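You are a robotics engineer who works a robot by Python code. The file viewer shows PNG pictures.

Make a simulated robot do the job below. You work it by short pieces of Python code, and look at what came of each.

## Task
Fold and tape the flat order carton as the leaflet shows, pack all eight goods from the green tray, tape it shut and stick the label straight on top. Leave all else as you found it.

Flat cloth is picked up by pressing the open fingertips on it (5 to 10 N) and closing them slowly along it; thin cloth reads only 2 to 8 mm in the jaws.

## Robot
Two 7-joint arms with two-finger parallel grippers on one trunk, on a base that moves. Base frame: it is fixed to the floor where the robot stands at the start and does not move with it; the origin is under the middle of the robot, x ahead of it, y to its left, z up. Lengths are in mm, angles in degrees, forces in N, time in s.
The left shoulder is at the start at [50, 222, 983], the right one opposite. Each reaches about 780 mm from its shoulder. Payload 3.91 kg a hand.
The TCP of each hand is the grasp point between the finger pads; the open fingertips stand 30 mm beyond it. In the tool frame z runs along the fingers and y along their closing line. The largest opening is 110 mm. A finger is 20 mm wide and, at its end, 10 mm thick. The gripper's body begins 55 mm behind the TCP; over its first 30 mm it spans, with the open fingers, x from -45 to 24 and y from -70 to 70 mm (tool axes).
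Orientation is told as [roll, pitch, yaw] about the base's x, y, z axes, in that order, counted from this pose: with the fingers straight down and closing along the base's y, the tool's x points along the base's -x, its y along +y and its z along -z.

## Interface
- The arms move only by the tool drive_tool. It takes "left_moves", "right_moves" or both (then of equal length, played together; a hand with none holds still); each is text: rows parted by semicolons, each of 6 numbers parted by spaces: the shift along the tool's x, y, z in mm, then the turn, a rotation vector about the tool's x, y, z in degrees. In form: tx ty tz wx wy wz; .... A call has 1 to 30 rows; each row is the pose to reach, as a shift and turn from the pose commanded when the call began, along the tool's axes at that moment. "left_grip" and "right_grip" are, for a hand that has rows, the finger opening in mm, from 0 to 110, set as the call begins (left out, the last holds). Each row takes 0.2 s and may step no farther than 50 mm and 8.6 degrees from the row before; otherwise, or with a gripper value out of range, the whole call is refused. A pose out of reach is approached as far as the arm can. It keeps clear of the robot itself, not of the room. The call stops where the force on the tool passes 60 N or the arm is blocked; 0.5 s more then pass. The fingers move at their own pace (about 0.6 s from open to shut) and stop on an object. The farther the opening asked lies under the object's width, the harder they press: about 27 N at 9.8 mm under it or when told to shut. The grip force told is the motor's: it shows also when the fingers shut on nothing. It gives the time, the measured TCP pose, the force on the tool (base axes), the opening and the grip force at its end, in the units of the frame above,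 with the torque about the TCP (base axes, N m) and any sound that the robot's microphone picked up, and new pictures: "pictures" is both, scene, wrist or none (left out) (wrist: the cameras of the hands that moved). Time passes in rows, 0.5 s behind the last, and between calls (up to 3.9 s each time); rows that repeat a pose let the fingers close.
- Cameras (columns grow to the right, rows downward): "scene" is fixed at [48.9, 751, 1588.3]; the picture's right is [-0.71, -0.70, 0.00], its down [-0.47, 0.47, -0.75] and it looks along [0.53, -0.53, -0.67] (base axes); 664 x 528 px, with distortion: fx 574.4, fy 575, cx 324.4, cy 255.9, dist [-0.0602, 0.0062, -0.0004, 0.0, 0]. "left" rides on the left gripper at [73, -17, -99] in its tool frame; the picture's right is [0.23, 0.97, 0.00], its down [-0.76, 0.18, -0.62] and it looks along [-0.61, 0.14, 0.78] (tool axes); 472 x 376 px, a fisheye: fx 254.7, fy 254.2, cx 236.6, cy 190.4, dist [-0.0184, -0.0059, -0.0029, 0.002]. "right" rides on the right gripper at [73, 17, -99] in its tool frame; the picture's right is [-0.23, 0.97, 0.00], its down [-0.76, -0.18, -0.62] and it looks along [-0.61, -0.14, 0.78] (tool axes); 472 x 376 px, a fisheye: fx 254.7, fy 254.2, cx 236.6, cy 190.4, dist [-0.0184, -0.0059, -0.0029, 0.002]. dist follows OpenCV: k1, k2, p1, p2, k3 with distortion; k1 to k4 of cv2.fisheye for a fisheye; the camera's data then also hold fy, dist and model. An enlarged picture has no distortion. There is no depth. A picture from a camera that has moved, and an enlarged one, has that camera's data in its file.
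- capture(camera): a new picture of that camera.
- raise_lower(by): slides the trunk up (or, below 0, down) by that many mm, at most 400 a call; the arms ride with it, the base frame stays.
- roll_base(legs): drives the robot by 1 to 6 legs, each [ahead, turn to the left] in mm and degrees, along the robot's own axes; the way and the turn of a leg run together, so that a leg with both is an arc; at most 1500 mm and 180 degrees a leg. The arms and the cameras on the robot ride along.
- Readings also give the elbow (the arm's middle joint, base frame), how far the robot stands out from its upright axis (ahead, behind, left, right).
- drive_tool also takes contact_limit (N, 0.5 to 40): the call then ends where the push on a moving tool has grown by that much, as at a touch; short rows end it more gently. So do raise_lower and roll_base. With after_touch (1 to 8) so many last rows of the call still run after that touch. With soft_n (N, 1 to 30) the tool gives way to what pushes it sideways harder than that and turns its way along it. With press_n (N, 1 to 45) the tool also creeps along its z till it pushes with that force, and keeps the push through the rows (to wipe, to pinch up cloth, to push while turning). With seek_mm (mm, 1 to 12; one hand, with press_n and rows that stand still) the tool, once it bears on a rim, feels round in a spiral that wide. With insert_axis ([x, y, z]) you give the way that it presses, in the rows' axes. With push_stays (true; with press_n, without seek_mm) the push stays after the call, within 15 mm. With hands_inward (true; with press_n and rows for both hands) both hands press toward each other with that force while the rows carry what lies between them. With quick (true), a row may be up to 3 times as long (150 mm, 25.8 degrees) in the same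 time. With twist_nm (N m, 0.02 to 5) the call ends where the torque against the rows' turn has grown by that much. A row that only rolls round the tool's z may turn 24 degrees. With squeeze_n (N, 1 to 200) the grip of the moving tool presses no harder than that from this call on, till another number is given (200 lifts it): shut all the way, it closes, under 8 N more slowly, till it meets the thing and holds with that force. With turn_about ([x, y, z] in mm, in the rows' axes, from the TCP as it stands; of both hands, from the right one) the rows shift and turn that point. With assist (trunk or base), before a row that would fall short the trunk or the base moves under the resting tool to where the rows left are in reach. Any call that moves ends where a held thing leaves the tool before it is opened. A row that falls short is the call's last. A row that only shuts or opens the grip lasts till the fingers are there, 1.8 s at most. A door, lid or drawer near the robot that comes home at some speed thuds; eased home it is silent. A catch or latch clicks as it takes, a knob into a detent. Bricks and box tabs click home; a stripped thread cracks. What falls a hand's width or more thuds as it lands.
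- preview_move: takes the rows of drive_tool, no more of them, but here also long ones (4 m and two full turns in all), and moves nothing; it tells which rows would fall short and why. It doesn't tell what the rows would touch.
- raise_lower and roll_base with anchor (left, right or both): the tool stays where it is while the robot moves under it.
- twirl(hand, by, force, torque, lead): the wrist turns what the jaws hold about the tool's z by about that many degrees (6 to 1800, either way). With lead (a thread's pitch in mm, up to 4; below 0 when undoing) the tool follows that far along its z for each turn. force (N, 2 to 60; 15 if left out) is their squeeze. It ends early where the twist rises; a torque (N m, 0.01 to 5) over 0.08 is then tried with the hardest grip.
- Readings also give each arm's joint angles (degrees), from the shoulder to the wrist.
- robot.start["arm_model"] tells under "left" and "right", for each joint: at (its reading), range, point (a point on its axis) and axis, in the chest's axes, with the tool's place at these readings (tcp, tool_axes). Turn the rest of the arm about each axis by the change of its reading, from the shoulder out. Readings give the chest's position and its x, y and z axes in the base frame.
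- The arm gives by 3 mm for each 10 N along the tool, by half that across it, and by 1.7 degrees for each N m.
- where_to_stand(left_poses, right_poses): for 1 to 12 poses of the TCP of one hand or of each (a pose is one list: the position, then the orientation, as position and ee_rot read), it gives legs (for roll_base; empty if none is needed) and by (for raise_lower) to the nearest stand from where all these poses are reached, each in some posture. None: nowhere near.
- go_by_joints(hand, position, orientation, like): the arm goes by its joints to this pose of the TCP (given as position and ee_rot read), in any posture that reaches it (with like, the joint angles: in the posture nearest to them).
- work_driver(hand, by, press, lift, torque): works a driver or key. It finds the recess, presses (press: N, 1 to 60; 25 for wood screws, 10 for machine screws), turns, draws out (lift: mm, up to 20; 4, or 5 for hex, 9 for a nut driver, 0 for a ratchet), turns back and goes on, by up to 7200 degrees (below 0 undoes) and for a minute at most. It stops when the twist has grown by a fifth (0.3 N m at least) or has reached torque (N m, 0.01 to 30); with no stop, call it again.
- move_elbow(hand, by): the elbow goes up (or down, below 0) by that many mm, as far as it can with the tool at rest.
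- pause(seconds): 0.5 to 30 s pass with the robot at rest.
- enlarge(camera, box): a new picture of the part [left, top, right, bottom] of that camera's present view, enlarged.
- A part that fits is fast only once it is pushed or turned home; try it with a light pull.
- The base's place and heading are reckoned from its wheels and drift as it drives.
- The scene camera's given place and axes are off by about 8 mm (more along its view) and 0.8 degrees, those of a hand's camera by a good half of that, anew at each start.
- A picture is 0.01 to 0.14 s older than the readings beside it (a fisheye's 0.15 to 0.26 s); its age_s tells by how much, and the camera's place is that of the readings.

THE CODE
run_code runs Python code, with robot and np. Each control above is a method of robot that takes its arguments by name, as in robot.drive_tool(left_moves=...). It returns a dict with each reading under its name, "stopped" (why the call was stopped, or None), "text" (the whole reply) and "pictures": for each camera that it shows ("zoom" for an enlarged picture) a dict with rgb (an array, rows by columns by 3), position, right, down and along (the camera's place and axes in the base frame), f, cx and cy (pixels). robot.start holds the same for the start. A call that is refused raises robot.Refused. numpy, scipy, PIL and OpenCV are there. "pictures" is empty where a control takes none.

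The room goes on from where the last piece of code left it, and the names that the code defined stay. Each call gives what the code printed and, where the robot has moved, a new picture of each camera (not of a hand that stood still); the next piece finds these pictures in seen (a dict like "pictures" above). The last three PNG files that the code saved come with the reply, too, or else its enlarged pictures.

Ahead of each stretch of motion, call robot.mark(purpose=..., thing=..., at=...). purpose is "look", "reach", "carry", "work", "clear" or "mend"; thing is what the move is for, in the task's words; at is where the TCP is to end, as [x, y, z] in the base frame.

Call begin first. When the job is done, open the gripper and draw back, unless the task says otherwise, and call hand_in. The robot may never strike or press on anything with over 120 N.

Request:
begin()

```text
The code runs in /workdir/runs/start0.
clock: 0.0
left_position: [279.0, 353.8, 951.8]
left_ee_rot: [-0.1, 0.0, 0.0]
left_contact_force: [-0.3, 0.4, -0.5]
left_torque: [-0.03, -0.04, 0.02]
left_width: 109.8
left_finger_force: 0.1
left_joint angles: [19.0, 113.4, 3.8, 124.5, -58.0, 95.9, -147.1]
left_elbow: [28.5, 494.9, 1103.7]
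right_position: [277.3, 31.0, 1012.8]
right_ee_rot: [0.0, 0.1, 0.0]
right_contact_force: [-0.4, -0.1, 0.0]
right_torque: [0.03, 0.0, -0.02]
right_width: 110.2
right_finger_force: 0.0
right_joint angles: [106.1, 3.3, -61.1, 100.5, -66.7, 114.8, -73.4]
right_elbow: [337.7, -223.5, 1075.2]
trunk travel left (down, up): [-225.0, 257.0]
robot x, y, heading: [-2.1, -2.9, -0.0]
stands out: [397.0, 293.0, 568.0, 293.0]
chest position: [-0.2, -0.9, 983.7]
chest axes: [[1.0, 0.0, 0.0], [0.0, 1.0, 0.0], [0.0, 0.0, 1.0]]
at 0 s; pictures: scene, right, left
```

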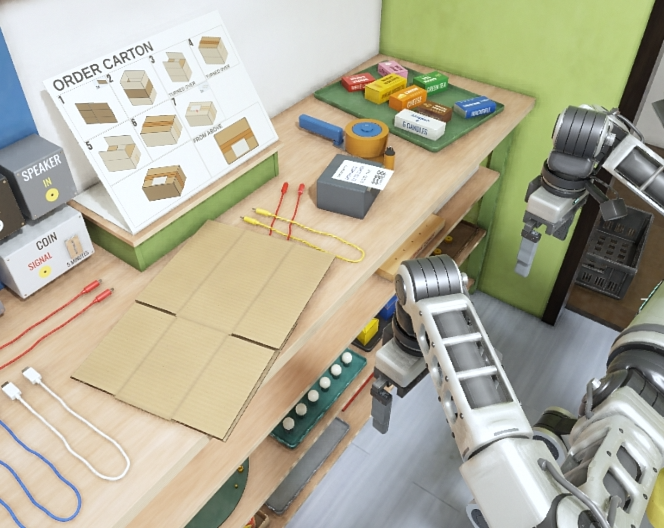

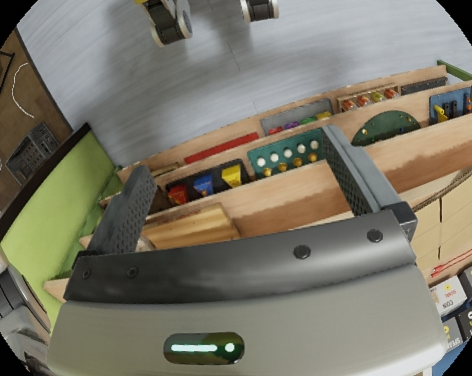

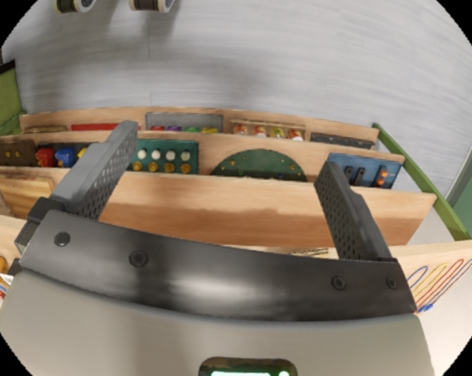

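```python
import numpy as np, cv2, json, os
from PIL import Image
print(robot.start.keys())
print(robot.start['arm_model'])
print(robot.start['text'])
def zoom(cam, box, name=None):
    r = robot.enlarge(camera=cam, box=box)
    p = r['pictures']['zoom']
    if name: Image.fromarray(p['rgb']).save(name)
    return p
z1=zoom('scene',[40,0,290,240],'z1.png')
z2=zoom('scene',[280,40,540,240],'z2.png')
z3=zoom('scene',[50,190,370,460],'z3.png')
print({k:(v if k!='rgb' else v.shape) for k,v in z1.items()})
```

```text
dict_keys(['stopped', 'text', 'clock', 'left_position', 'left_ee_rot', 'left_contact_force', 'left_torque', 'left_width', 'left_finger_force', 'left_joint angles', 'left_elbow', 'right_position', 'right_ee_rot', 'right_contact_force', 'right_torque', 'right_width', 'right_finger_force', 'right_joint angles', 'right_elbow', 'trunk travel left (down, up)', 'robot x, y, heading', 'stands out', 'chest position', 'chest axes', 'pictures', 'arm_model'])
{'left': {'at': [19.04, 113.44, 3.82, 124.47, -57.99, 95.91, -147.07], 'range': [[-66.0, 170.0], [-23.0, 147.0], [-147.0, 147.0], [2.0, 144.0], [-164.0, 164.0], [-115.0, 115.0], [-172.0, 172.0]], 'point': [[50.0, 157.8, 0.0], [50.0, 222.2, 0.0], [38.4, 304.2, 33.6], [29.8, 494.8, 119.6], [115.1, 459.7, 139.6], [278.5, 353.7, 159.8], [278.5, 353.7, 104.8]], 'axis': [[0.0, -1.0, 0.0], [0.9453, 0.0, 0.3263], [0.1298, -0.9175, -0.376], [0.3616, 0.3969, -0.8436], [-0.8346, 0.5412, -0.1032], [0.5441, 0.839, -0.0003], [0.0, 0.0003, 1.0]], 'slides': [False, False, False, False, False, False, False], 'tcp': [278.5, 353.7, -30.2], 'tool_axes': [[-1.0, 0.0006, 0.0], [0.0006, 1.0, -0.0003], [0.0, -0.0003, -1.0]]}, 'right': {'at': [106.13, 3.28, -61.13, 100.48, -66.67, 114.79, -73.41], 'range': [[-66.0, 170.0], [-23.0, 147.0], [-147.0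, 147.0], [2.0, 144.0], [-164.0, 164.0], [-115.0, 115.0], [-172.0, 172.0]], 'point': [[50.0, -157.8, 0.0], [50.0, -222.2, 0.0], [135.6, -227.3, 24.8], [333.7, -221.8, 92.1], [328.4, -139.5, 137.9], [277.6, 30.8, 220.1], [277.7, 30.9, 165.1]], 'axis': [[0.0, -1.0, 0.0], [0.2777, 0.0, -0.9607], [0.9591, -0.0572, 0.2773], [-0.2698, -0.4821, 0.8335], [-0.259, 0.8701, 0.4194], [-0.9584, -0.2853, -0.0001], [0.0001, 0.0001, -1.0]], 'slides': [False, False, False, False, False, False, False], 'tcp': [277.7, 30.9, 30.1], 'tool_axes': [[-1.0, 0.0002, -0.0001], [0.0002, 1.0, 0.0001], [0.0001, 0.0001, -1.0]]}}
clock: 0.0
left_position: [279.0, 353.8, 951.8]
left_ee_rot: [-0.1, 0.0, 0.0]
left_contact_force: [-0.3, 0.4, -0.5]
left_torque: [-0.03, -0.04, 0.02]
left_width: 109.8
left_finger_force: 0.1
left_joint angles: [19.0, 113.4, 3.8, 124.5, -58.0, 95.9, -147.1]
left_elbow: [28.5, 494.9, 1103.7]
right_position: [277.3, 31.0, 1012.8]
right_ee_rot: [0.0, 0.1, 0.0]
right_contact_force: [-0.4, -0.1, 0.0]
right_torque: [0.03, 0.0, -0.02]
right_width: 110.2
right_finger_force: 0.0
right_joint angles: [106.1, 3.3, -61.1, 100.5, -66.7, 114.8, -73.4]
right_elbow: [337.7, -223.5, 1075.2]
trunk travel left (down, up): [-225.0, 257.0]
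robot x, y, heading: [-2.1, -2.9, -0.0]
stands out: [397.0, 293.0, 568.0, 293.0]
chest position: [-0.2, -0.9, 983.7]
chest axes: [[1.0, 0.0, 0.0], [0.0, 1.0, 0.0], [0.0, 0.0, 1.0]]
{'position': array([  48.9,  751. , 1588.3]), 'right': array([-0.71  , -0.7042,  0.    ]), 'down': array([-0.4689,  0.4729, -0.746 ]), 'along': array([ 0.5253, -0.5297, -0.666 ]), 'f': 1219.9, 'cx': 678.7, 'cy': 557.3, 'age_s': 0.036, 'rgb': (524, 664, 3)}
at 0 s; pictures: z1.png, z2.png, z3.png
```

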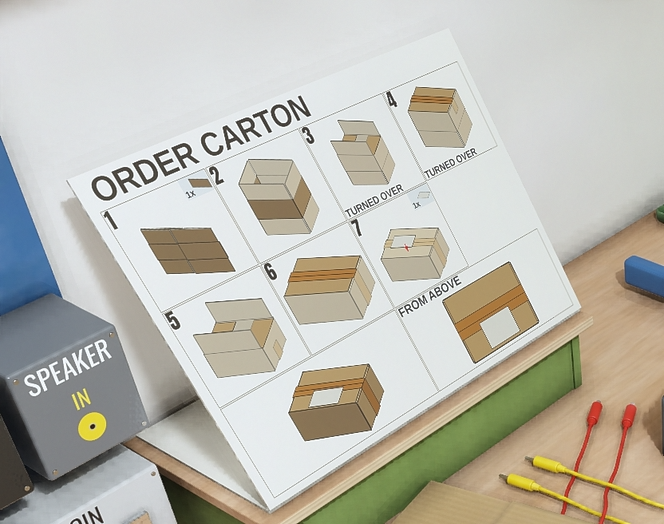

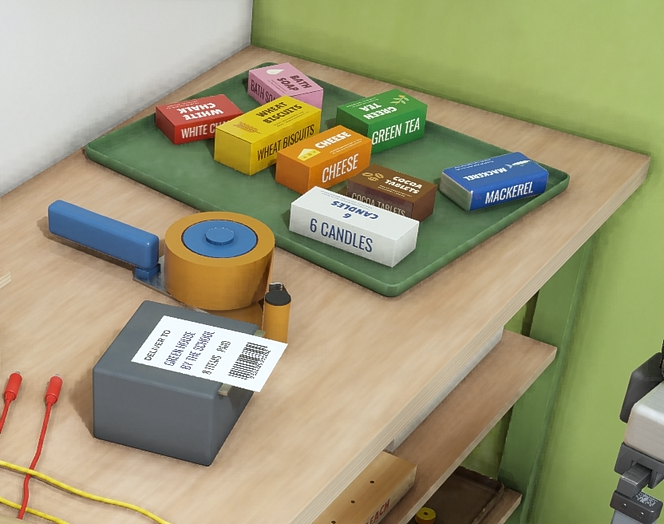

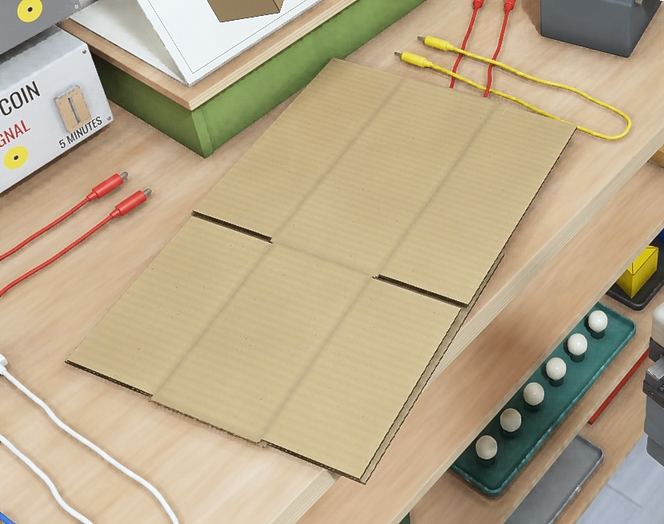

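```python
z1=zoom('scene',[60,55,170,140],'z1.png')
z2=zoom('scene',[140,20,250,110],'z2.png')
z3=zoom('scene',[80,95,200,200],'z3.png')
```

```text
at 0 s; pictures: z1.png, z2.png, z3.png
```

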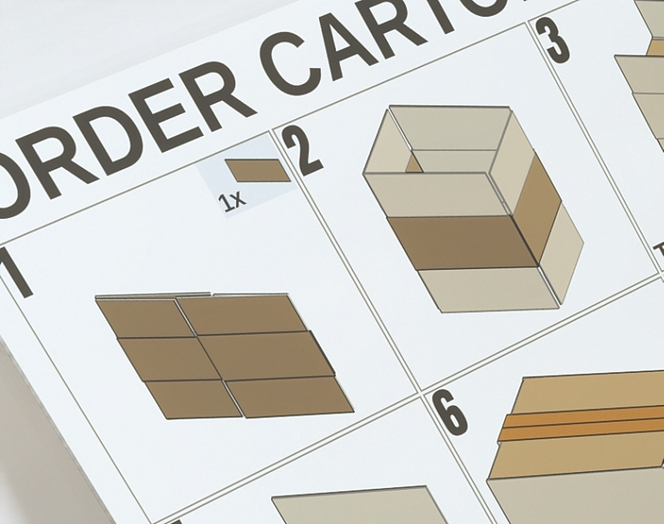

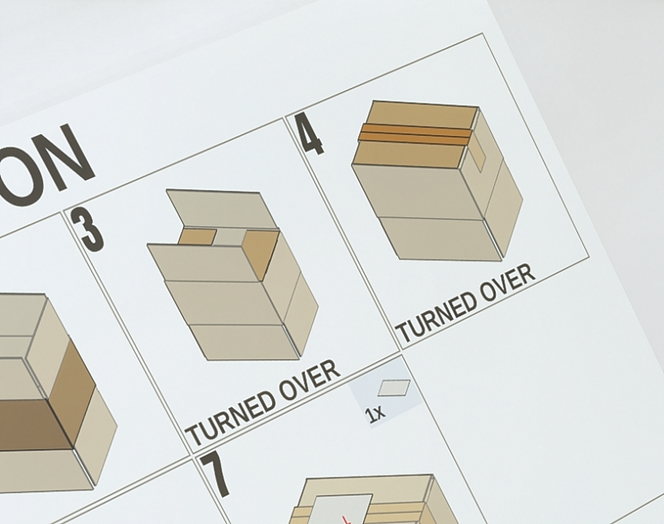

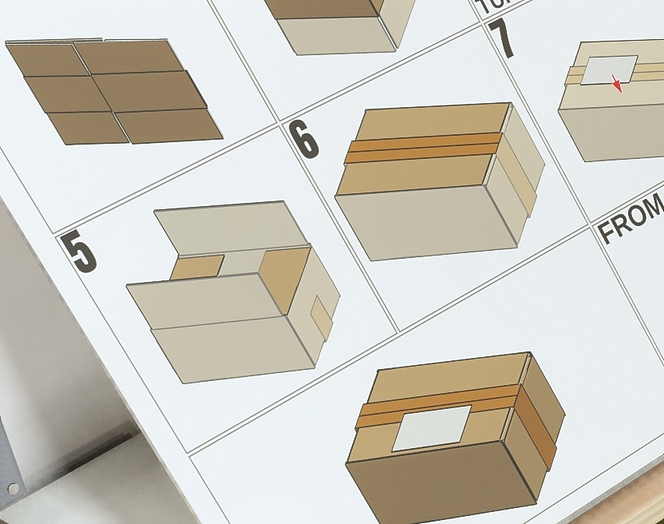

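```python
z1=zoom('scene',[165,80,275,175],'z1.png')
z2=zoom('scene',[292,95,402,185],'z2.png')
z3=zoom('scene',[300,140,410,228],'z3.png')
```

```text
at 0 s; pictures: z1.png, z2.png, z3.png
```

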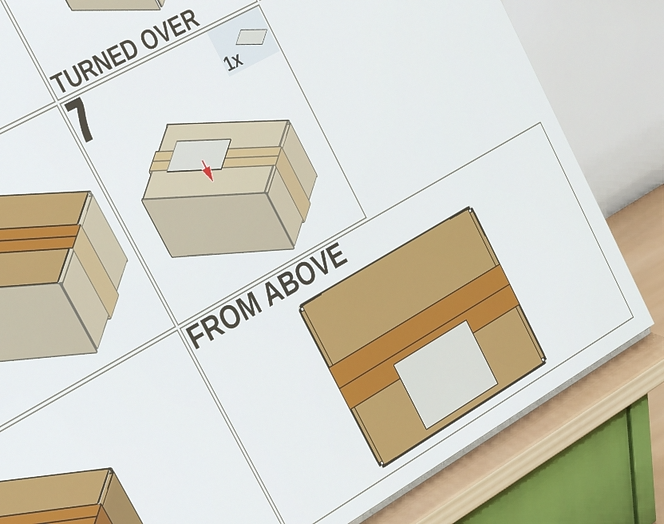

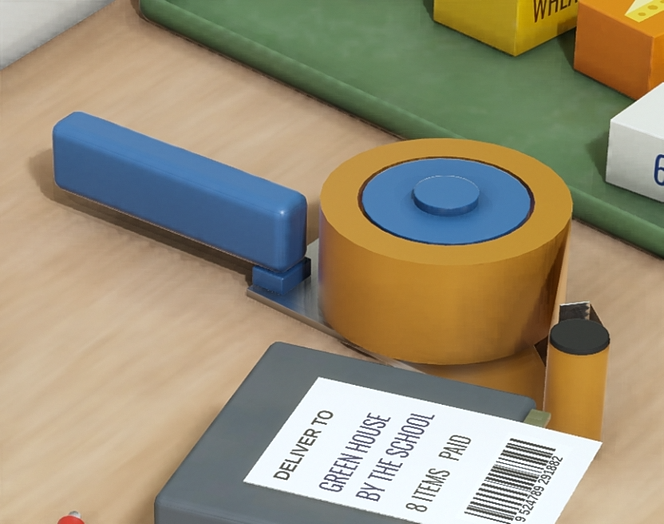

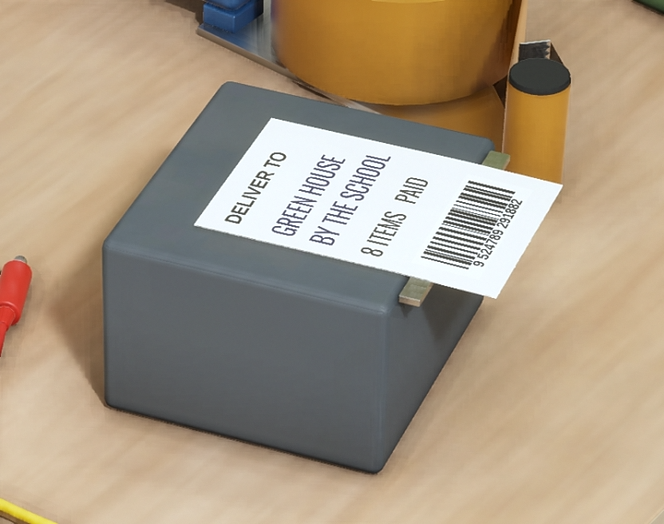

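```python
from scipy.spatial.transform import Rotation as Rot
from scipy.optimize import least_squares
np.set_printoptions(precision=2, suppress=True, linewidth=160)
S0=robot.start['pictures']
for k,p in S0.items(): print(k,{a:(b if a!='rgb' else b.shape) for a,b in p.items()})
def camR(p): return np.array([p['right'],p['down'],p['along']],float)
def ray(p,u,v):
    R=camR(p); fy=p.get('fy',p['f'])
    if p.get('dist') is None:
        d=np.array([(u-p['cx'])/p['f'],(v-p['cy'])/fy,1.])
    else:
        K=np.array([[p['f'],0,p['cx']],[0,fy,p['cy']],[0,0,1.]])
        D=np.array(p['dist'],float)
        if len(D)==4:
            xd=np.array([(u-p['cx'])/p['f'],(v-p['cy'])/fy]); td=np.linalg.norm(xd); t=td
            for _ in range(20):
                t=td/(1+D[0]*t**2+D[1]*t**4+D[2]*t**6+D[3]*t**8)
            d=np.r_[xd/max(td,1e-9)*np.sin(t),np.cos(t)]
        else:
            q=cv2.undistortPoints(np.array([[[u,v]]],float),K,D)[0,0]; d=np.r_[q,1.]
    d=R.T@d
    return np.array(p['position'],float), d/np.linalg.norm(d)
def proj(p,X):
    X=np.atleast_2d(np.array(X,float)); c=(X-np.array(p['position']))@camR(p).T; fy=p.get('fy',p['f'])
    if p.get('dist') is None:
        q=c[:,:2]/c[:,2:]
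    else:
        D=np.array(p['dist'],float)
        if len(D)==4:
            r=np.linalg.norm(c[:,:2],axis=1); t=np.arctan2(r,c[:,2]); td=t*(1+D[0]*t**2+D[1]*t**4+D[2]*t**6+D[3]*t**8)
            q=c[:,:2]/np.maximum(r,1e-9)[:,None]*td[:,None]
        else:
            q=c[:,:2]/c[:,2:]; r2=(q**2).sum(1); x,y=q.T
            k=1+D[0]*r2+D[1]*r2**2+D[4]*r2**3
            q=np.c_[x*k+2*D[2]*x*y+D[3]*(r2+2*x*x), y*k+D[2]*(r2+2*y*y)+2*D[3]*x*y]
    return q*[p['f'],fy]+[p['cx'],p['cy']]
def onz(p,u,v,z):
    o,d=ray(p,u,v); return o+d*(z-o[2])/d[2]
def tri(obs):
    A=np.zeros((3,3)); b=np.zeros(3); rs=[ray(*o) for o in obs]
    for o,d in rs:
        M=np.eye(3)-np.outer(d,d); A+=M; b+=M@o
    X=np.linalg.solve(A,b)
    return X,[round(float(np.linalg.norm(np.cross(X-o,d))),1) for o,d in rs]
zr=zoom('right',[372,150,472,290],'z1.png')
zl=zoom('left',[180,190,472,330],'z2.png')
zr2=zoom('right',[120,100,400,260],'z3.png')
for p in (zr,zl,zr2): print({a:(b if a!='rgb' else b.shape) for a,b in p.items()})
```

```text
scene {'position': array([  48.9,  751. , 1588.3]), 'right': array([-0.71, -0.7 ,  0.  ]), 'down': array([-0.47,  0.47, -0.75]), 'along': array([ 0.53, -0.53, -0.67]), 'f': 574.4, 'cx': 324.4, 'cy': 255.9, 'fy': 575.0, 'dist': array([-0.06,  0.01, -0.  ,  0.  ,  0.  ]), 'model': 'radial', 'age_s': 0.036, 'rgb': (528, 664, 3)}
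right {'position': array([ 204.6,   47.8, 1112. ]), 'right': array([ 0.23,  0.97, -0.  ]), 'down': array([ 0.76, -0.18,  0.62]), 'along': array([ 0.61, -0.14, -0.78]), 'f': 254.7, 'cx': 236.6, 'cy': 190.4, 'fy': 254.2, 'dist': array([-0.02, -0.01, -0.  ,  0.  ]), 'model': 'fisheye', 'age_s': 0.251, 'rgb': (376, 472, 3)}
left {'position': array([ 205.2,  336.8, 1050.9]), 'right': array([-0.23,  0.97, -0.  ]), 'down': array([0.76, 0.18, 0.62]), 'along': array([ 0.61,  0.14, -0.78]), 'f': 254.7, 'cx': 236.6, 'cy': 190.4, 'fy': 254.2, 'dist': array([-0.02, -0.01, -0.  ,  0.  ]), 'model': 'fisheye', 'age_s': 0.177, 'rgb': (376, 472, 3)}
{'position': array([ 204.6,   47.8, 1112. ]), 'right': array([ 0.23,  0.97, -0.  ]), 'down': array([ 0.76, -0.18,  0.62]), 'along': array([ 0.61, -0.14, -0.78]), 'f': 499.9, 'cx': -297.9, 'cy': 133.1, 'age_s': 0.251, 'rgb': (472, 472, 3)}
{'position': array([ 205.2,  336.8, 1050.9]), 'right': array([-0.23,  0.97, -0.  ]), 'down': array([0.76, 0.18, 0.62]), 'along': array([ 0.61,  0.14, -0.78]), 'f': 237.0, 'cx': 60.2, 'cy': 113.8, 'age_s': 0.177, 'rgb': (472, 472, 3)}
{'position': array([ 204.6,   47.8, 1112. ]), 'right': array([ 0.23,  0.97, -0.  ]), 'down': array([ 0.76, -0.18,  0.62]), 'along': array([ 0.61, -0.14, -0.78]), 'f': 356.5, 'cx': 185.7, 'cy': 255.5, 'age_s': 0.251, 'rgb': (472, 472, 3)}
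at 0 s; pictures: z1.png, z2.png, z3.png
```

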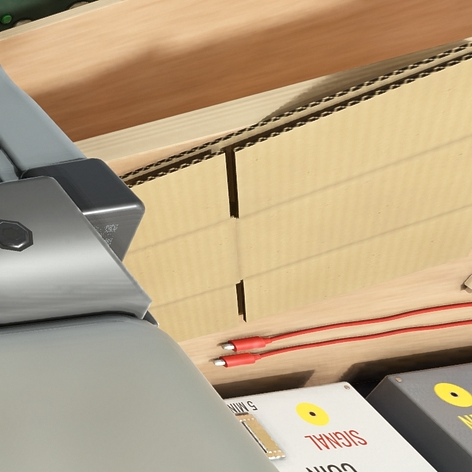

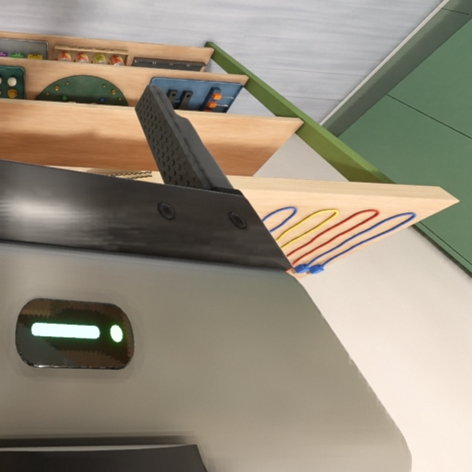

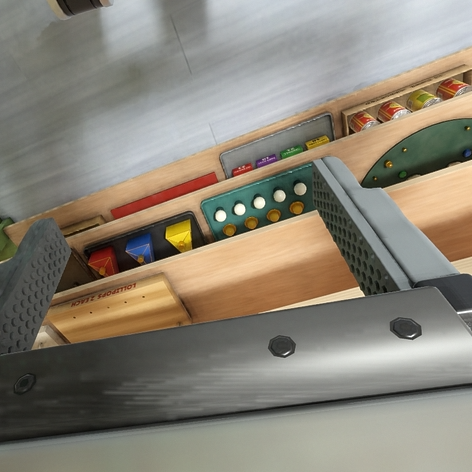

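```python
zc=zoom('scene',[50,190,370,460])
for a,b in [((466,304),(229,148)),((374,277),(235,217)),((271,240),(240,282)),((193,213),(244,321)),((147,192),(220,362)),((124,177),(225,346))]:
    print(tri([(zc,*a),(zr,*b)]))
za=zoom('scene',[160,330,300,450],'z1.png')
zb=zoom('scene',[220,230,360,360],'z2.png')
zd=zoom('scene',[60,290,200,430],'z3.png')
```

```text
(array([531.3 , 372.93, 831.37]), [4.6, 4.6])
(array([616.07, 409.36, 830.32]), [2.8, 2.8])
(array([717.61, 450.1 , 832.07]), [3.2, 3.2])
(array([797.27, 483.64, 832.31]), [4.7, 4.7])
(array([872.68, 492.02, 828.1 ]), [6.0, 6.0])
(array([888.79, 506.57, 822.44]), [12.4, 12.4])
at 0 s; pictures: z1.png, z2.png, z3.png
```

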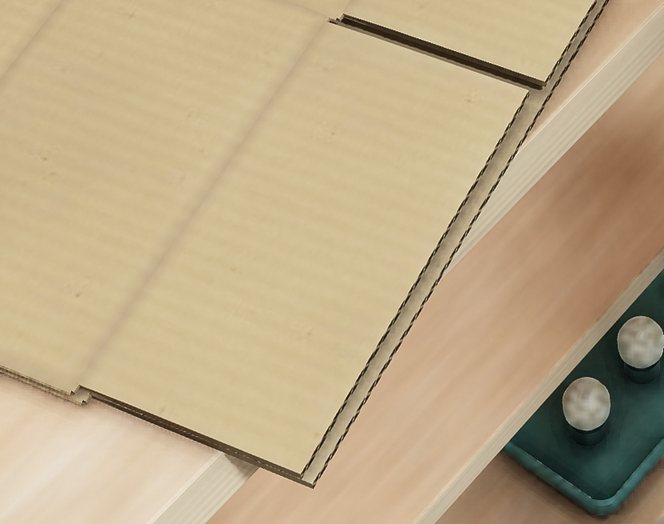

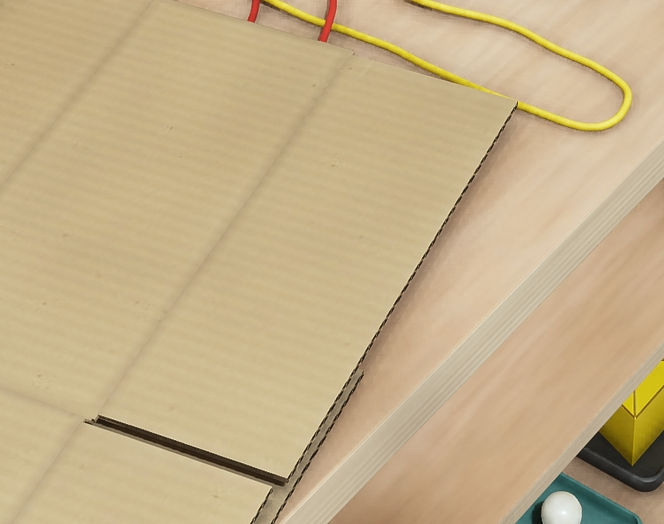

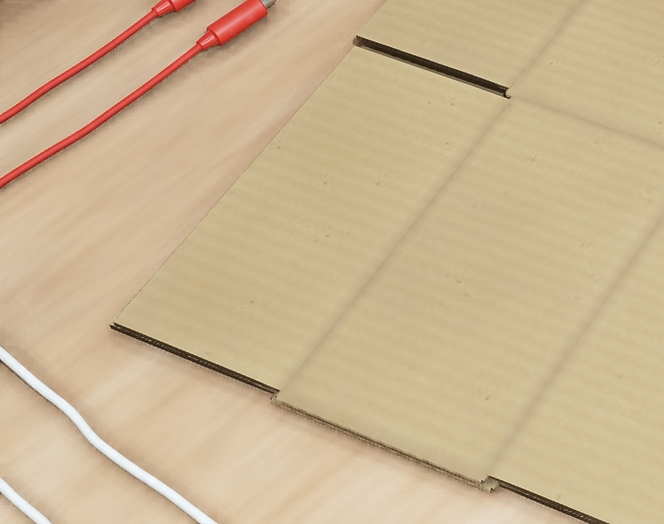

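```python
def topmap(p,z,xr,yr,s=1.0,name=None,grid=50):
    # image: up = +x, left = +y
    xs=np.arange(xr[1],xr[0],-s); ys=np.arange(yr[1],yr[0],-s)
    X,Y=np.meshgrid(xs,ys,indexing='ij')
    uv=proj(p,np.c_[X.ravel(),Y.ravel(),np.full(X.size,z)]).reshape(*X.shape,2).astype(np.float32)
    im=cv2.remap(p['rgb'],uv[...,0],uv[...,1],cv2.INTER_CUBIC)
    if grid:
        for x in range(int(np.ceil(xr[0]/grid))*grid,int(xr[1]),grid):
            r=int((xr[1]-x)/s); im[r:r+1,::3]=(0,0,255); cv2.putText(im,str(x),(2,r-2),0,0.35,(0,0,255),1)
        for y in range(int(np.ceil(yr[0]/grid))*grid,int(yr[1]),grid):
            c=int((yr[1]-y)/s); im[::3,c:c+1]=(0,0,255); cv2.putText(im,str(y),(c+2,10),0,0.35,(0,0,255),1)
    if name: Image.fromarray(im).save(name)
    return im
topmap(S0['scene'],822,(400,1150),(-700,900),1.3,'z1.png',100)
pts={'TL far left':(67,360),'left far crease':(152,397),'left near crease':(263,441),'near left':(360,477),'near slot out':(466,304),'near slot in':(374,277),'far slot in':(271,240),'far slot out':(193,213),'far right':(333,58),'near right':(576,126),'bottom slot':(502,255)}
P={k:onz(zc,*v,830) for k,v in pts.items()}
for k in P: print(k,P[k])
for a,b in [('TL far left','near left'),('left far crease','left near crease'),('TL far left','far slot out'),('far slot out','far right'),('near left','near slot out'),('near slot out','near right'),('far right','near right'),('near slot out','near slot in'),('near slot in','far slot in'),('far slot in','far slot out')]:
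    d=P[b]-P[a]; print(a,'->',b,round(np.linalg.norm(d),1),round(np.degrees(np.arctan2(d[1],d[0])),1))
```

```text
TL far left [731.03 646.02 830.  ]
left far crease [647.37 614.57 830.  ]
left near crease [548.57 574.02 830.  ]
near left [469.25 539.5  830.  ]
near slot out [537.5  369.78 830.  ]
near slot in [619.64 407.61 830.  ]
far slot in [723.52 447.33 830.  ]
far slot out [805.83 479.97 830.  ]
far right [905.28 240.92 830.  ]
near right [632.33 131.58 830.  ]
bottom slot [556.82 308.16 830.  ]
TL far left -> near left 282.6 -157.9
left far crease -> left near crease 106.8 -157.7
TL far left -> far slot out 182.1 -65.8
far slot out -> far right 258.9 -67.4
near left -> near slot out 182.9 -68.1
near slot out -> near right 256.4 -68.3
far right -> near right 294.0 -158.2
near slot out -> near slot in 90.4 24.7
near slot in -> far slot in 111.2 20.9
far slot in -> far slot out 88.5 21.6
at 0 s; pictures: z1.png
```

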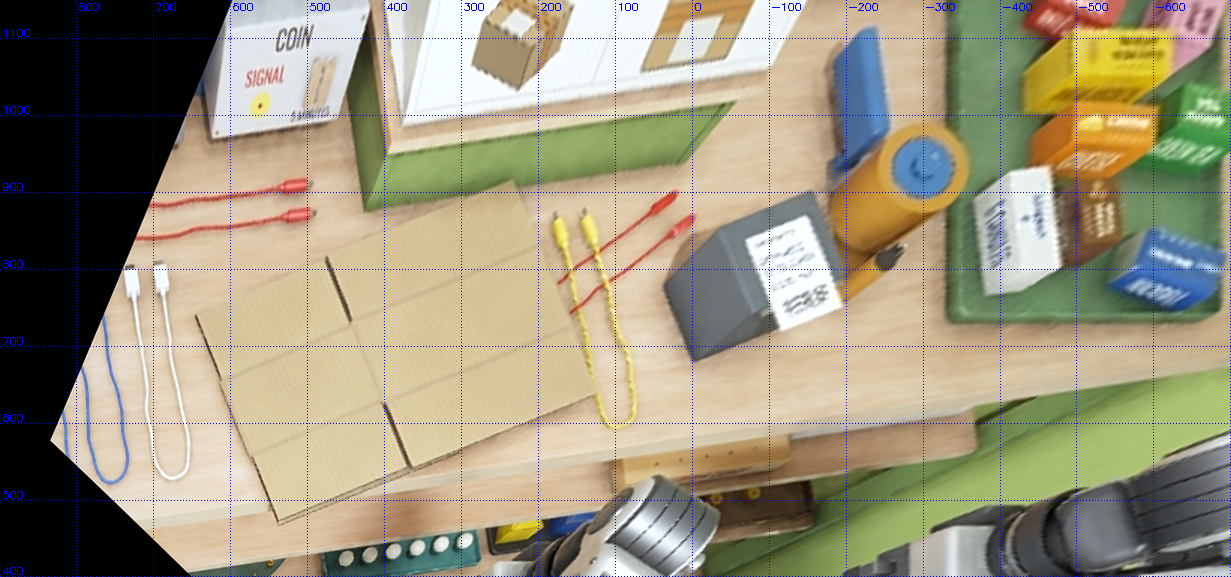

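```python
za=zoom('scene',[185,385,255,450],'z1.png')
zb=zoom('scene',[250,305,320,370],'z2.png')
zg=zoom('scene',[335,50,510,160],'z3.png')
for p in (za,zb,zg): print(p['f'])
```

```text
4518.0
4601.8
2148.4
at 0 s; pictures: z1.png, z2.png, z3.png
```

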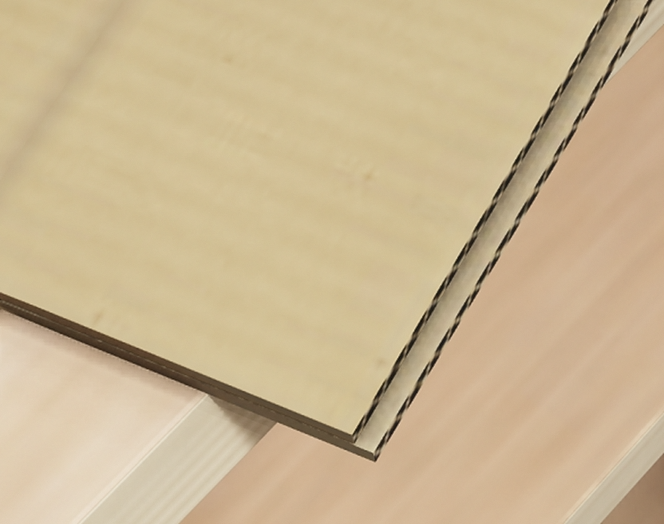

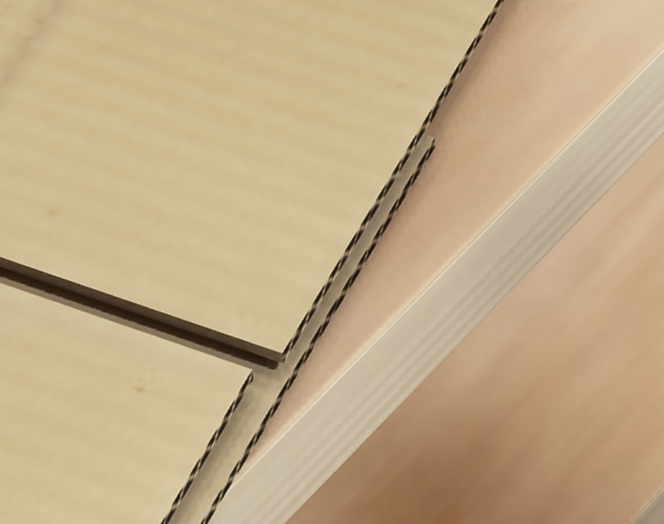

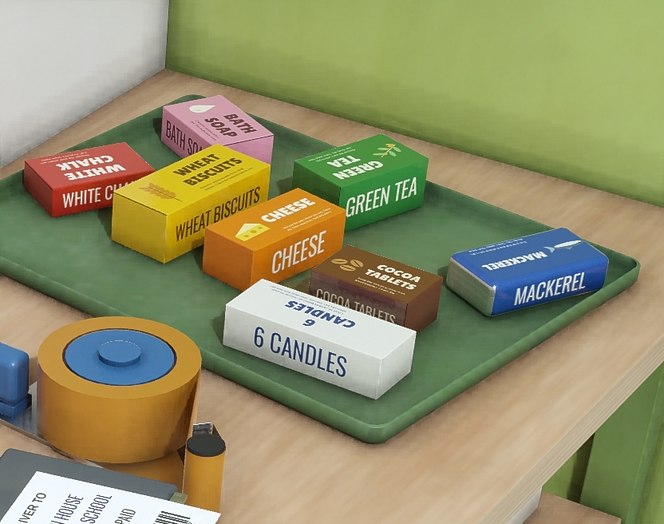

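```python
ZT=824.
def vert(p,top,bot,z0):
    B=onz(p,*bot,z0); o,d=ray(p,*top)
    t=((B[:2]-o[:2])@d[:2])/(d[:2]@d[:2]); return B,(o+t*d)[2]-z0
goods_px={
 'candles':dict(v=((380,361),(377,400)),top=[(225,305),(380,361),(416,332),(262,279)]),
 'cheese':dict(v=((247,252),(246,290)),top=[(204,233),(247,252),(345,204),(302,187)]),
 'biscuits':dict(v=((165,219),(162,263)),top=[(113,197),(165,219),(271,165),(220,144)]),
 'chalk':dict(v=((53,188),(54,218)),top=[(24,160),(53,188),(155,170),(125,142)]),
 'tea':dict(v=((427,157),(423,205)),top=[(294,160),(337,183),(427,157),(384,133)]),
 'cocoa':dict(v=((443,277),(436,320)),top=[(311,270),(408,303),(443,277),(345,246)]),
 'mackerel':dict(v=((494,287),(491,317)),top=[(448,255),(494,288),(610,259),(563,227)]),
 'soap':dict(v=((163,107),(161,141)),top=[(163,107),(219,146),(273,135),(218,95)]),
}
G0={}
for k,g in goods_px.items():
    B,h=vert(zg,*g['v'],ZT+3)
    T=np.array([onz(zg,*q,ZT+3+h) for q in g['top']])
    e=[np.linalg.norm(T[(i+1)%4]-T[i]) for i in range(4)]
    a=[np.degrees(np.arctan2(*(T[(i+1)%4]-T[i])[[1,0]])) for i in range(4)]
    G0[k]=dict(c=T.mean(0),h=h,e=e,a=a)
    print(k,T.mean(0),round(h,1),np.round(e),np.round(a))
sc=S0['scene']
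print('table edge',onz(za,207,393,ZT),onz(za,5,505+50,ZT),onz(zb,664,48,ZT),onz(zb,230,480,ZT),onz(zg,664,325,ZT),onz(zg,440,524,ZT))
print('far corner',onz(zg,165,68,ZT),onz(sc,537,97,ZT))
print('tray',onz(zg,378,440,ZT),onz(zg,641,278,ZT))
zt=zoom('scene',[292,95,402,185])
zp=zoom('scene',[300,140,410,228])
print('roll',vert(zt,(446,263),(430,365),ZT+3))
print('printer',vert(zp,(385,310),(380,473),ZT),vert(zp,(103,243),(106,405),ZT))
zq=zoom('scene',[345,115,410,180],'z1.png')
zq2=zoom('scene',[292,105,362,165],'z2.png')
```

```text
candles [ 825.75 -388.35  856.8 ] 29.8 [125.  50. 125.  49.] [-174.  -83.    7.   97.]
cheese [ 943.5  -487.01  857.29] 30.3 [ 42. 114.  41. 113.] [178. -92.  -0.  88.]
biscuits [1022.   -484.28  862.55] 35.5 [ 52. 128.  53. 130.] [180. -89.  -2.  91.]
chalk [1112.82 -466.74  851.78] 24.8 [54. 87. 55. 88.] [ 158. -114.  -23.   67.]
tea [ 950.08 -599.97  866.45] 39.4 [49. 89. 52. 92.] [ 170. -104.  -14.   77.]
cocoa [ 832.92 -463.12  860.98] 34.0 [79. 49. 80. 47.] [-174.  -84.    8.   96.]
mackerel [ 780.04 -580.81  850.61] 23.6 [ 56. 104.  57. 104.] [ 160. -110.  -20.   70.]
soap [1088.22 -594.68  856.11] 29.1 [85. 50. 87. 53.] [ 162. -111.  -20.   72.]
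table edge [498.24 552.6  824.  ] [497.58 598.32 824.  ] [544.23 246.67 824.  ] [522.99 395.27 824.  ] [ 677.21 -607.87  824.  ] [ 641.4  -279.88  824.  ]
far corner [1238.13 -706.33  824.  ] [ 701.34 -796.76  824.  ]
tray [ 729.95 -333.94  824.  ] [ 727.64 -659.19  824.  ]
roll (array([ 835.88, -181.63,  827.  ]), np.float64(49.63740234533964))
printer (array([675.14,   0.9 , 824.  ]), np.float64(71.99534945544508)) (array([774.72,  42.15, 824.  ]), np.float64(72.26013626729832))
at 0 s; pictures: z1.png, z2.png
```

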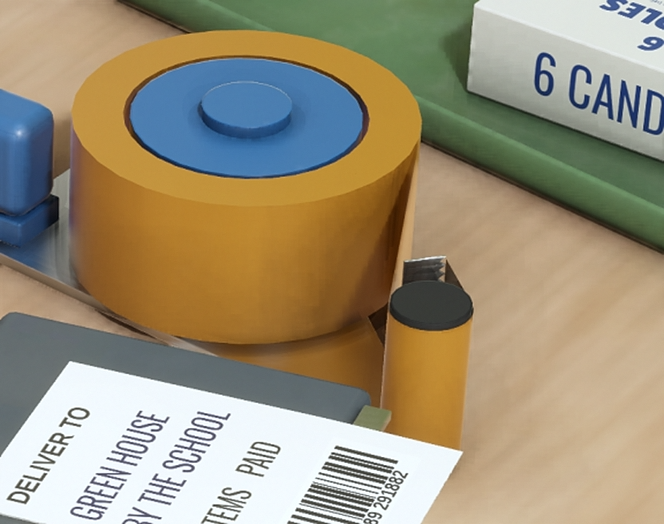

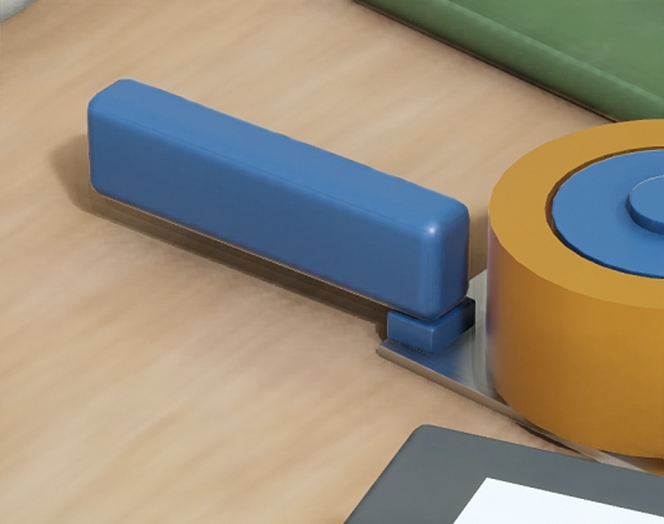

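```python
ZR=ZT+54
print('roll top centre',onz(zq,247,117,ZR),'rim',[onz(zq,*q,ZR) for q in [(72,118),(421,120),(247,30),(247,206)]])
print('roller',onz(zq,431,305,ZR+1),[onz(zq,*q,ZR+1) for q in [(389,305),(473,305)]])
print('blade',[onz(zq,*q,ZR) for q in [(404,261),(445,257),(462,285)]])
print('plate corner',onz(zq2,377,350,ZT+2))
print('spacer',vert(zq2,(433,328),(433,353),ZT+2))
for zz in (ZT+12,ZT+14):
    print('handle',vert(zq2,(430,232),(430,320),zz),vert(zq2,(88,103),(92,190),zz))
H=[onz(zq2,*q,ZT+44) for q in [(88,102),(124,78),(470,202),(432,230)]]
print(np.array(H))
L=np.array([onz(zp,*q,ZT+73) for q in [(195,225),(272,118),(563,184),(497,298)]])
print('label',L,[np.linalg.norm(L[(i+1)%4]-L[i]) for i in range(4)],[np.degrees(np.arctan2(*(L[(i+1)%4]-L[i])[[1,0]])) for i in range(4)])
print('peel bar',np.array([onz(zp,*q,ZT+72) for q in [(398,295),(420,300),(510,154),(490,151)]]))
print('printer top',np.array([onz(zp,*q,ZT+72) for q in [(103,243),(226,80),(494,138),(385,310)]]))
zgun=zoom('scene',[292,95,402,205])
a=topmap(zgun,ZR,(680,1080),(-330,-60),0.5,'z1.png',20)
```

```text
roll top centre [ 865.01 -221.5   878.  ] rim [array([ 902.94, -183.01,  878.  ]), array([ 825.68, -257.91,  878.  ]), array([ 901.65, -262.8 ,  878.  ]), array([ 829.6, -181.6,  878. ])]
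roller [ 753.47 -176.16  879.  ] [array([ 762.13, -167.56,  879.  ]), array([ 744.8 , -184.75,  879.  ])]
blade [array([ 775.82, -190.65,  878.  ]), array([ 768.68, -200.9 ,  878.  ]), array([ 755.1 , -192.33,  878.  ])]
plate corner [ 934.28 -170.02  826.  ]
spacer (array([ 921.43, -180.39,  826.  ]), np.float64(8.361984605144585))
handle (array([ 923.37, -180.92,  836.  ]), np.float64(28.90329724936055)) (array([1049.12, -163.77,  836.  ]), np.float64(29.145583237609685))
handle (array([ 921.05, -178.44,  838.  ]), np.float64(28.826457432135044)) (array([1046.46, -161.34,  838.  ]), np.float64(29.068099299718938))
[[1045.86 -160.33  868.  ]
 [1049.01 -178.21  868.  ]
 [ 923.66 -197.25  868.  ]
 [ 920.35 -177.84  868.  ]]
label [[ 758.87   11.94  897.  ]
 [ 787.94  -59.4   897.  ]
 [ 681.91 -101.78  897.  ]
 [ 652.37  -30.    897.  ]] [np.float64(77.03076990127019), np.float64(114.18600042253534), np.float64(77.62263121880615), np.float64(114.45695148688648)] [np.float64(-67.83171025406632), np.float64(-158.21309967925345), np.float64(112.36426540822717), np.float64(21.491738872168515)]
peel bar [[ 679.07   -8.07  896.  ]
 [ 671.59  -11.23  896.  ]
 [ 709.56 -104.67  896.  ]
 [ 716.13 -101.    896.  ]]
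printer top [[ 775.31   42.21  896.  ]
 [ 819.83  -67.75  896.  ]
 [ 720.83 -108.79  896.  ]
 [ 676.28    1.87  896.  ]]
at 0 s; pictures: z1.png
```

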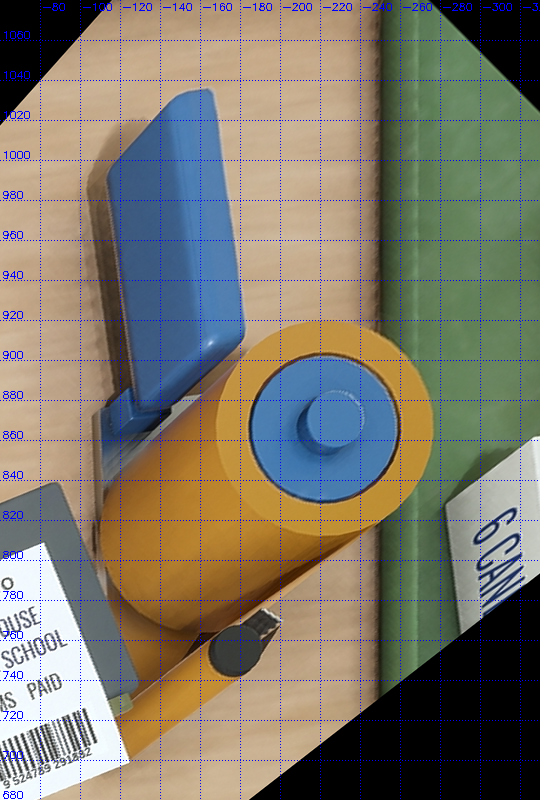

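```python
AM=robot.start['arm_model']
R0=np.diag([-1.,1,-1])
def nrm(v): v=np.array(v,float); return v/np.linalg.norm(v)
def RV(axis,deg): return Rot.from_rotvec(nrm(axis)*np.radians(deg)).as_matrix()
def Rz(d): return RV([0,0,1],d)
def rpy2R(r): return Rot.from_euler('xyz',r,degrees=True).as_matrix()@R0
def R2rpy(R): return Rot.from_matrix(R@R0.T).as_euler('xyz',degrees=True)
def Rzx(z,x):
    z=nrm(z); x=np.array(x,float); x=nrm(x-z*(x@z)); return np.c_[x,np.cross(z,x),z]
def Rzy(z,y):
    z=nrm(z); y=np.array(y,float); y=nrm(y-z*(y@z)); return np.c_[np.cross(y,z),y,z]
def rodr(a,t):
    K=np.array([[0,-a[2],a[1]],[a[2],0,-a[0]],[-a[1],a[0],0]]); return np.eye(3)+np.sin(t)*K+(1-np.cos(t))*K@K
AMn={h:dict(at=np.array(m['at']),rng=np.array(m['range']),pt=np.array(m['point']),ax=np.array([nrm(a) for a in m['axis']]),tcp=np.array(m['tcp']),R=Rzx(m['tool_axes'][2],m['tool_axes'][0])) for h,m in AM.items()}
def fk(h,q):
    m=AMn[h]; R=np.eye(3); t=np.zeros(3); P=[];A=[]
    for i in range(7):
        P.append(R@m['pt'][i]+t); A.append(R@m['ax'][i])
        r=rodr(m['ax'][i],np.radians(q[i]-m['at'][i])); t=t+R@(m['pt'][i]-r@m['pt'][i]); R=R@r
    return R@m['tcp']+t,R@m['R'],np.array(P),np.array(A)
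def ik(h,p,R,q0,it=60,centre=0.15):
    m=AMn[h]; q=np.array(q0,float); lo,hi=m['rng'].T; mid=(lo+hi)/2; half=(hi-lo)/2
    for k in range(it):
        t,Rr,P,A=fk(h,q)
        e=np.r_[(p-t)/300,Rot.from_matrix(R@Rr.T).as_rotvec()]
        J=np.r_[np.cross(A,t-P).T/300,A.T]
        Jp=J.T@np.linalg.inv(J@J.T+1e-3*np.eye(6))
        s=(q-mid)/half; g=-centre*s**5*(k<it-10)
        dq=Jp@e+(np.eye(7)-Jp@J)@g
        n=np.abs(dq).max(); dq*=min(1,0.3/max(n,1e-9))
        q=np.clip(q+np.degrees(dq),lo,hi)
    t,Rr,P,A=fk(h,q)
    return q,np.linalg.norm(p-t),np.degrees(np.linalg.norm(Rot.from_matrix(R@Rr.T).as_rotvec())),P
def tochest(stand,p,R):
    x,y,hd,z=stand; B=Rz(hd); return B.T@(np.array(p)-[x,y,z]),B.T@R
def track(h,stand,poses,q0,show=True,it=30):
    q=np.array(q0,float); out=[]; worst=999; me=0
    for i,(p,R) in enumerate(poses):
        pc,Rc=tochest(stand,p,R); q,ep,er,P=ik(h,pc,Rc,q,it=it if i else 80)
        lo,hi=AMn[h]['rng'].T; mg=np.minimum(q-lo,hi-q); worst=min(worst,mg.min()); me=max(me,ep+3*er)
        el=Rz(stand[2])@P[3]+[stand[0],stand[1],stand[3]]
        if show: print(h[0],i,np.round(q),'err',round(ep,1),round(er,1),'margin',round(mg.min()),'j',mg.argmin()+1,'elbow',np.round(el))
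        out.append(q)
    return out,worst,me
ST=dict(robot.start)
def pose(h): return np.array(ST[h+'_position'],float),rpy2R(ST[h+'_ee_rot'])
def stand():
    x,y,hd=ST['robot x, y, heading']; c=ST['chest position']; return (c[0],c[1],hd,c[2])
def joints(h): return np.array(ST[h+'_joint angles'],float)
for h in ('left','right'):
    t,R,P,A=fk(h,joints(h)); print(t,np.linalg.norm(P[3]-P[1]),np.linalg.norm(P[5]-P[3]))
za=zoom('scene',[185,385,255,450]); zb=zoom('scene',[250,305,320,370])
ah=np.array([np.cos(np.radians(22)),np.sin(np.radians(22)),0]); bh=np.array([-ah[1],ah[0],0]); Z=np.array([0,0,1.])
def ab(P): return np.array([P@ah,P@bh,P[2]])
def AB(a,b,z): return a*ah+b*bh+z*Z
print('top short corner',ab(onz(za,355,433,ZT+6)),'bottom long corner',ab(onz(za,377,452,ZT+3)))
print('top short slot corner',ab(onz(zb,250,372,ZT+8)),'top long slot corner',ab(onz(zb,283,354,ZT+8)),'bottom long right corner',ab(onz(zb,433,139,ZT+3)))
print('near right',ab(onz(zc,576,126,ZT+6)), 'table',ab(onz(za,207,393,ZT)),ab(onz(zb,664,48,ZT)))
```

```text
[278.43 353.58 -30.6 ] 298.36715646094507 288.75065352439714
[277.8   30.81  30.11] 298.2754780955224 288.68316096143445
top short corner [636.6  324.97 830.  ] bottom long corner [632.08 325.38 827.  ]
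top short slot corner [638.44 149.35 832.  ] top long slot corner [634.21 142.42 832.  ] bottom long right corner [632.35  72.1  827.  ]
near right [ 635.58 -114.88  830.  ] table [668.96 325.71 824.  ] [597.01  24.83 824.  ]
at 0 s; pictures: 026_zoom.png, 027_zoom.png
```

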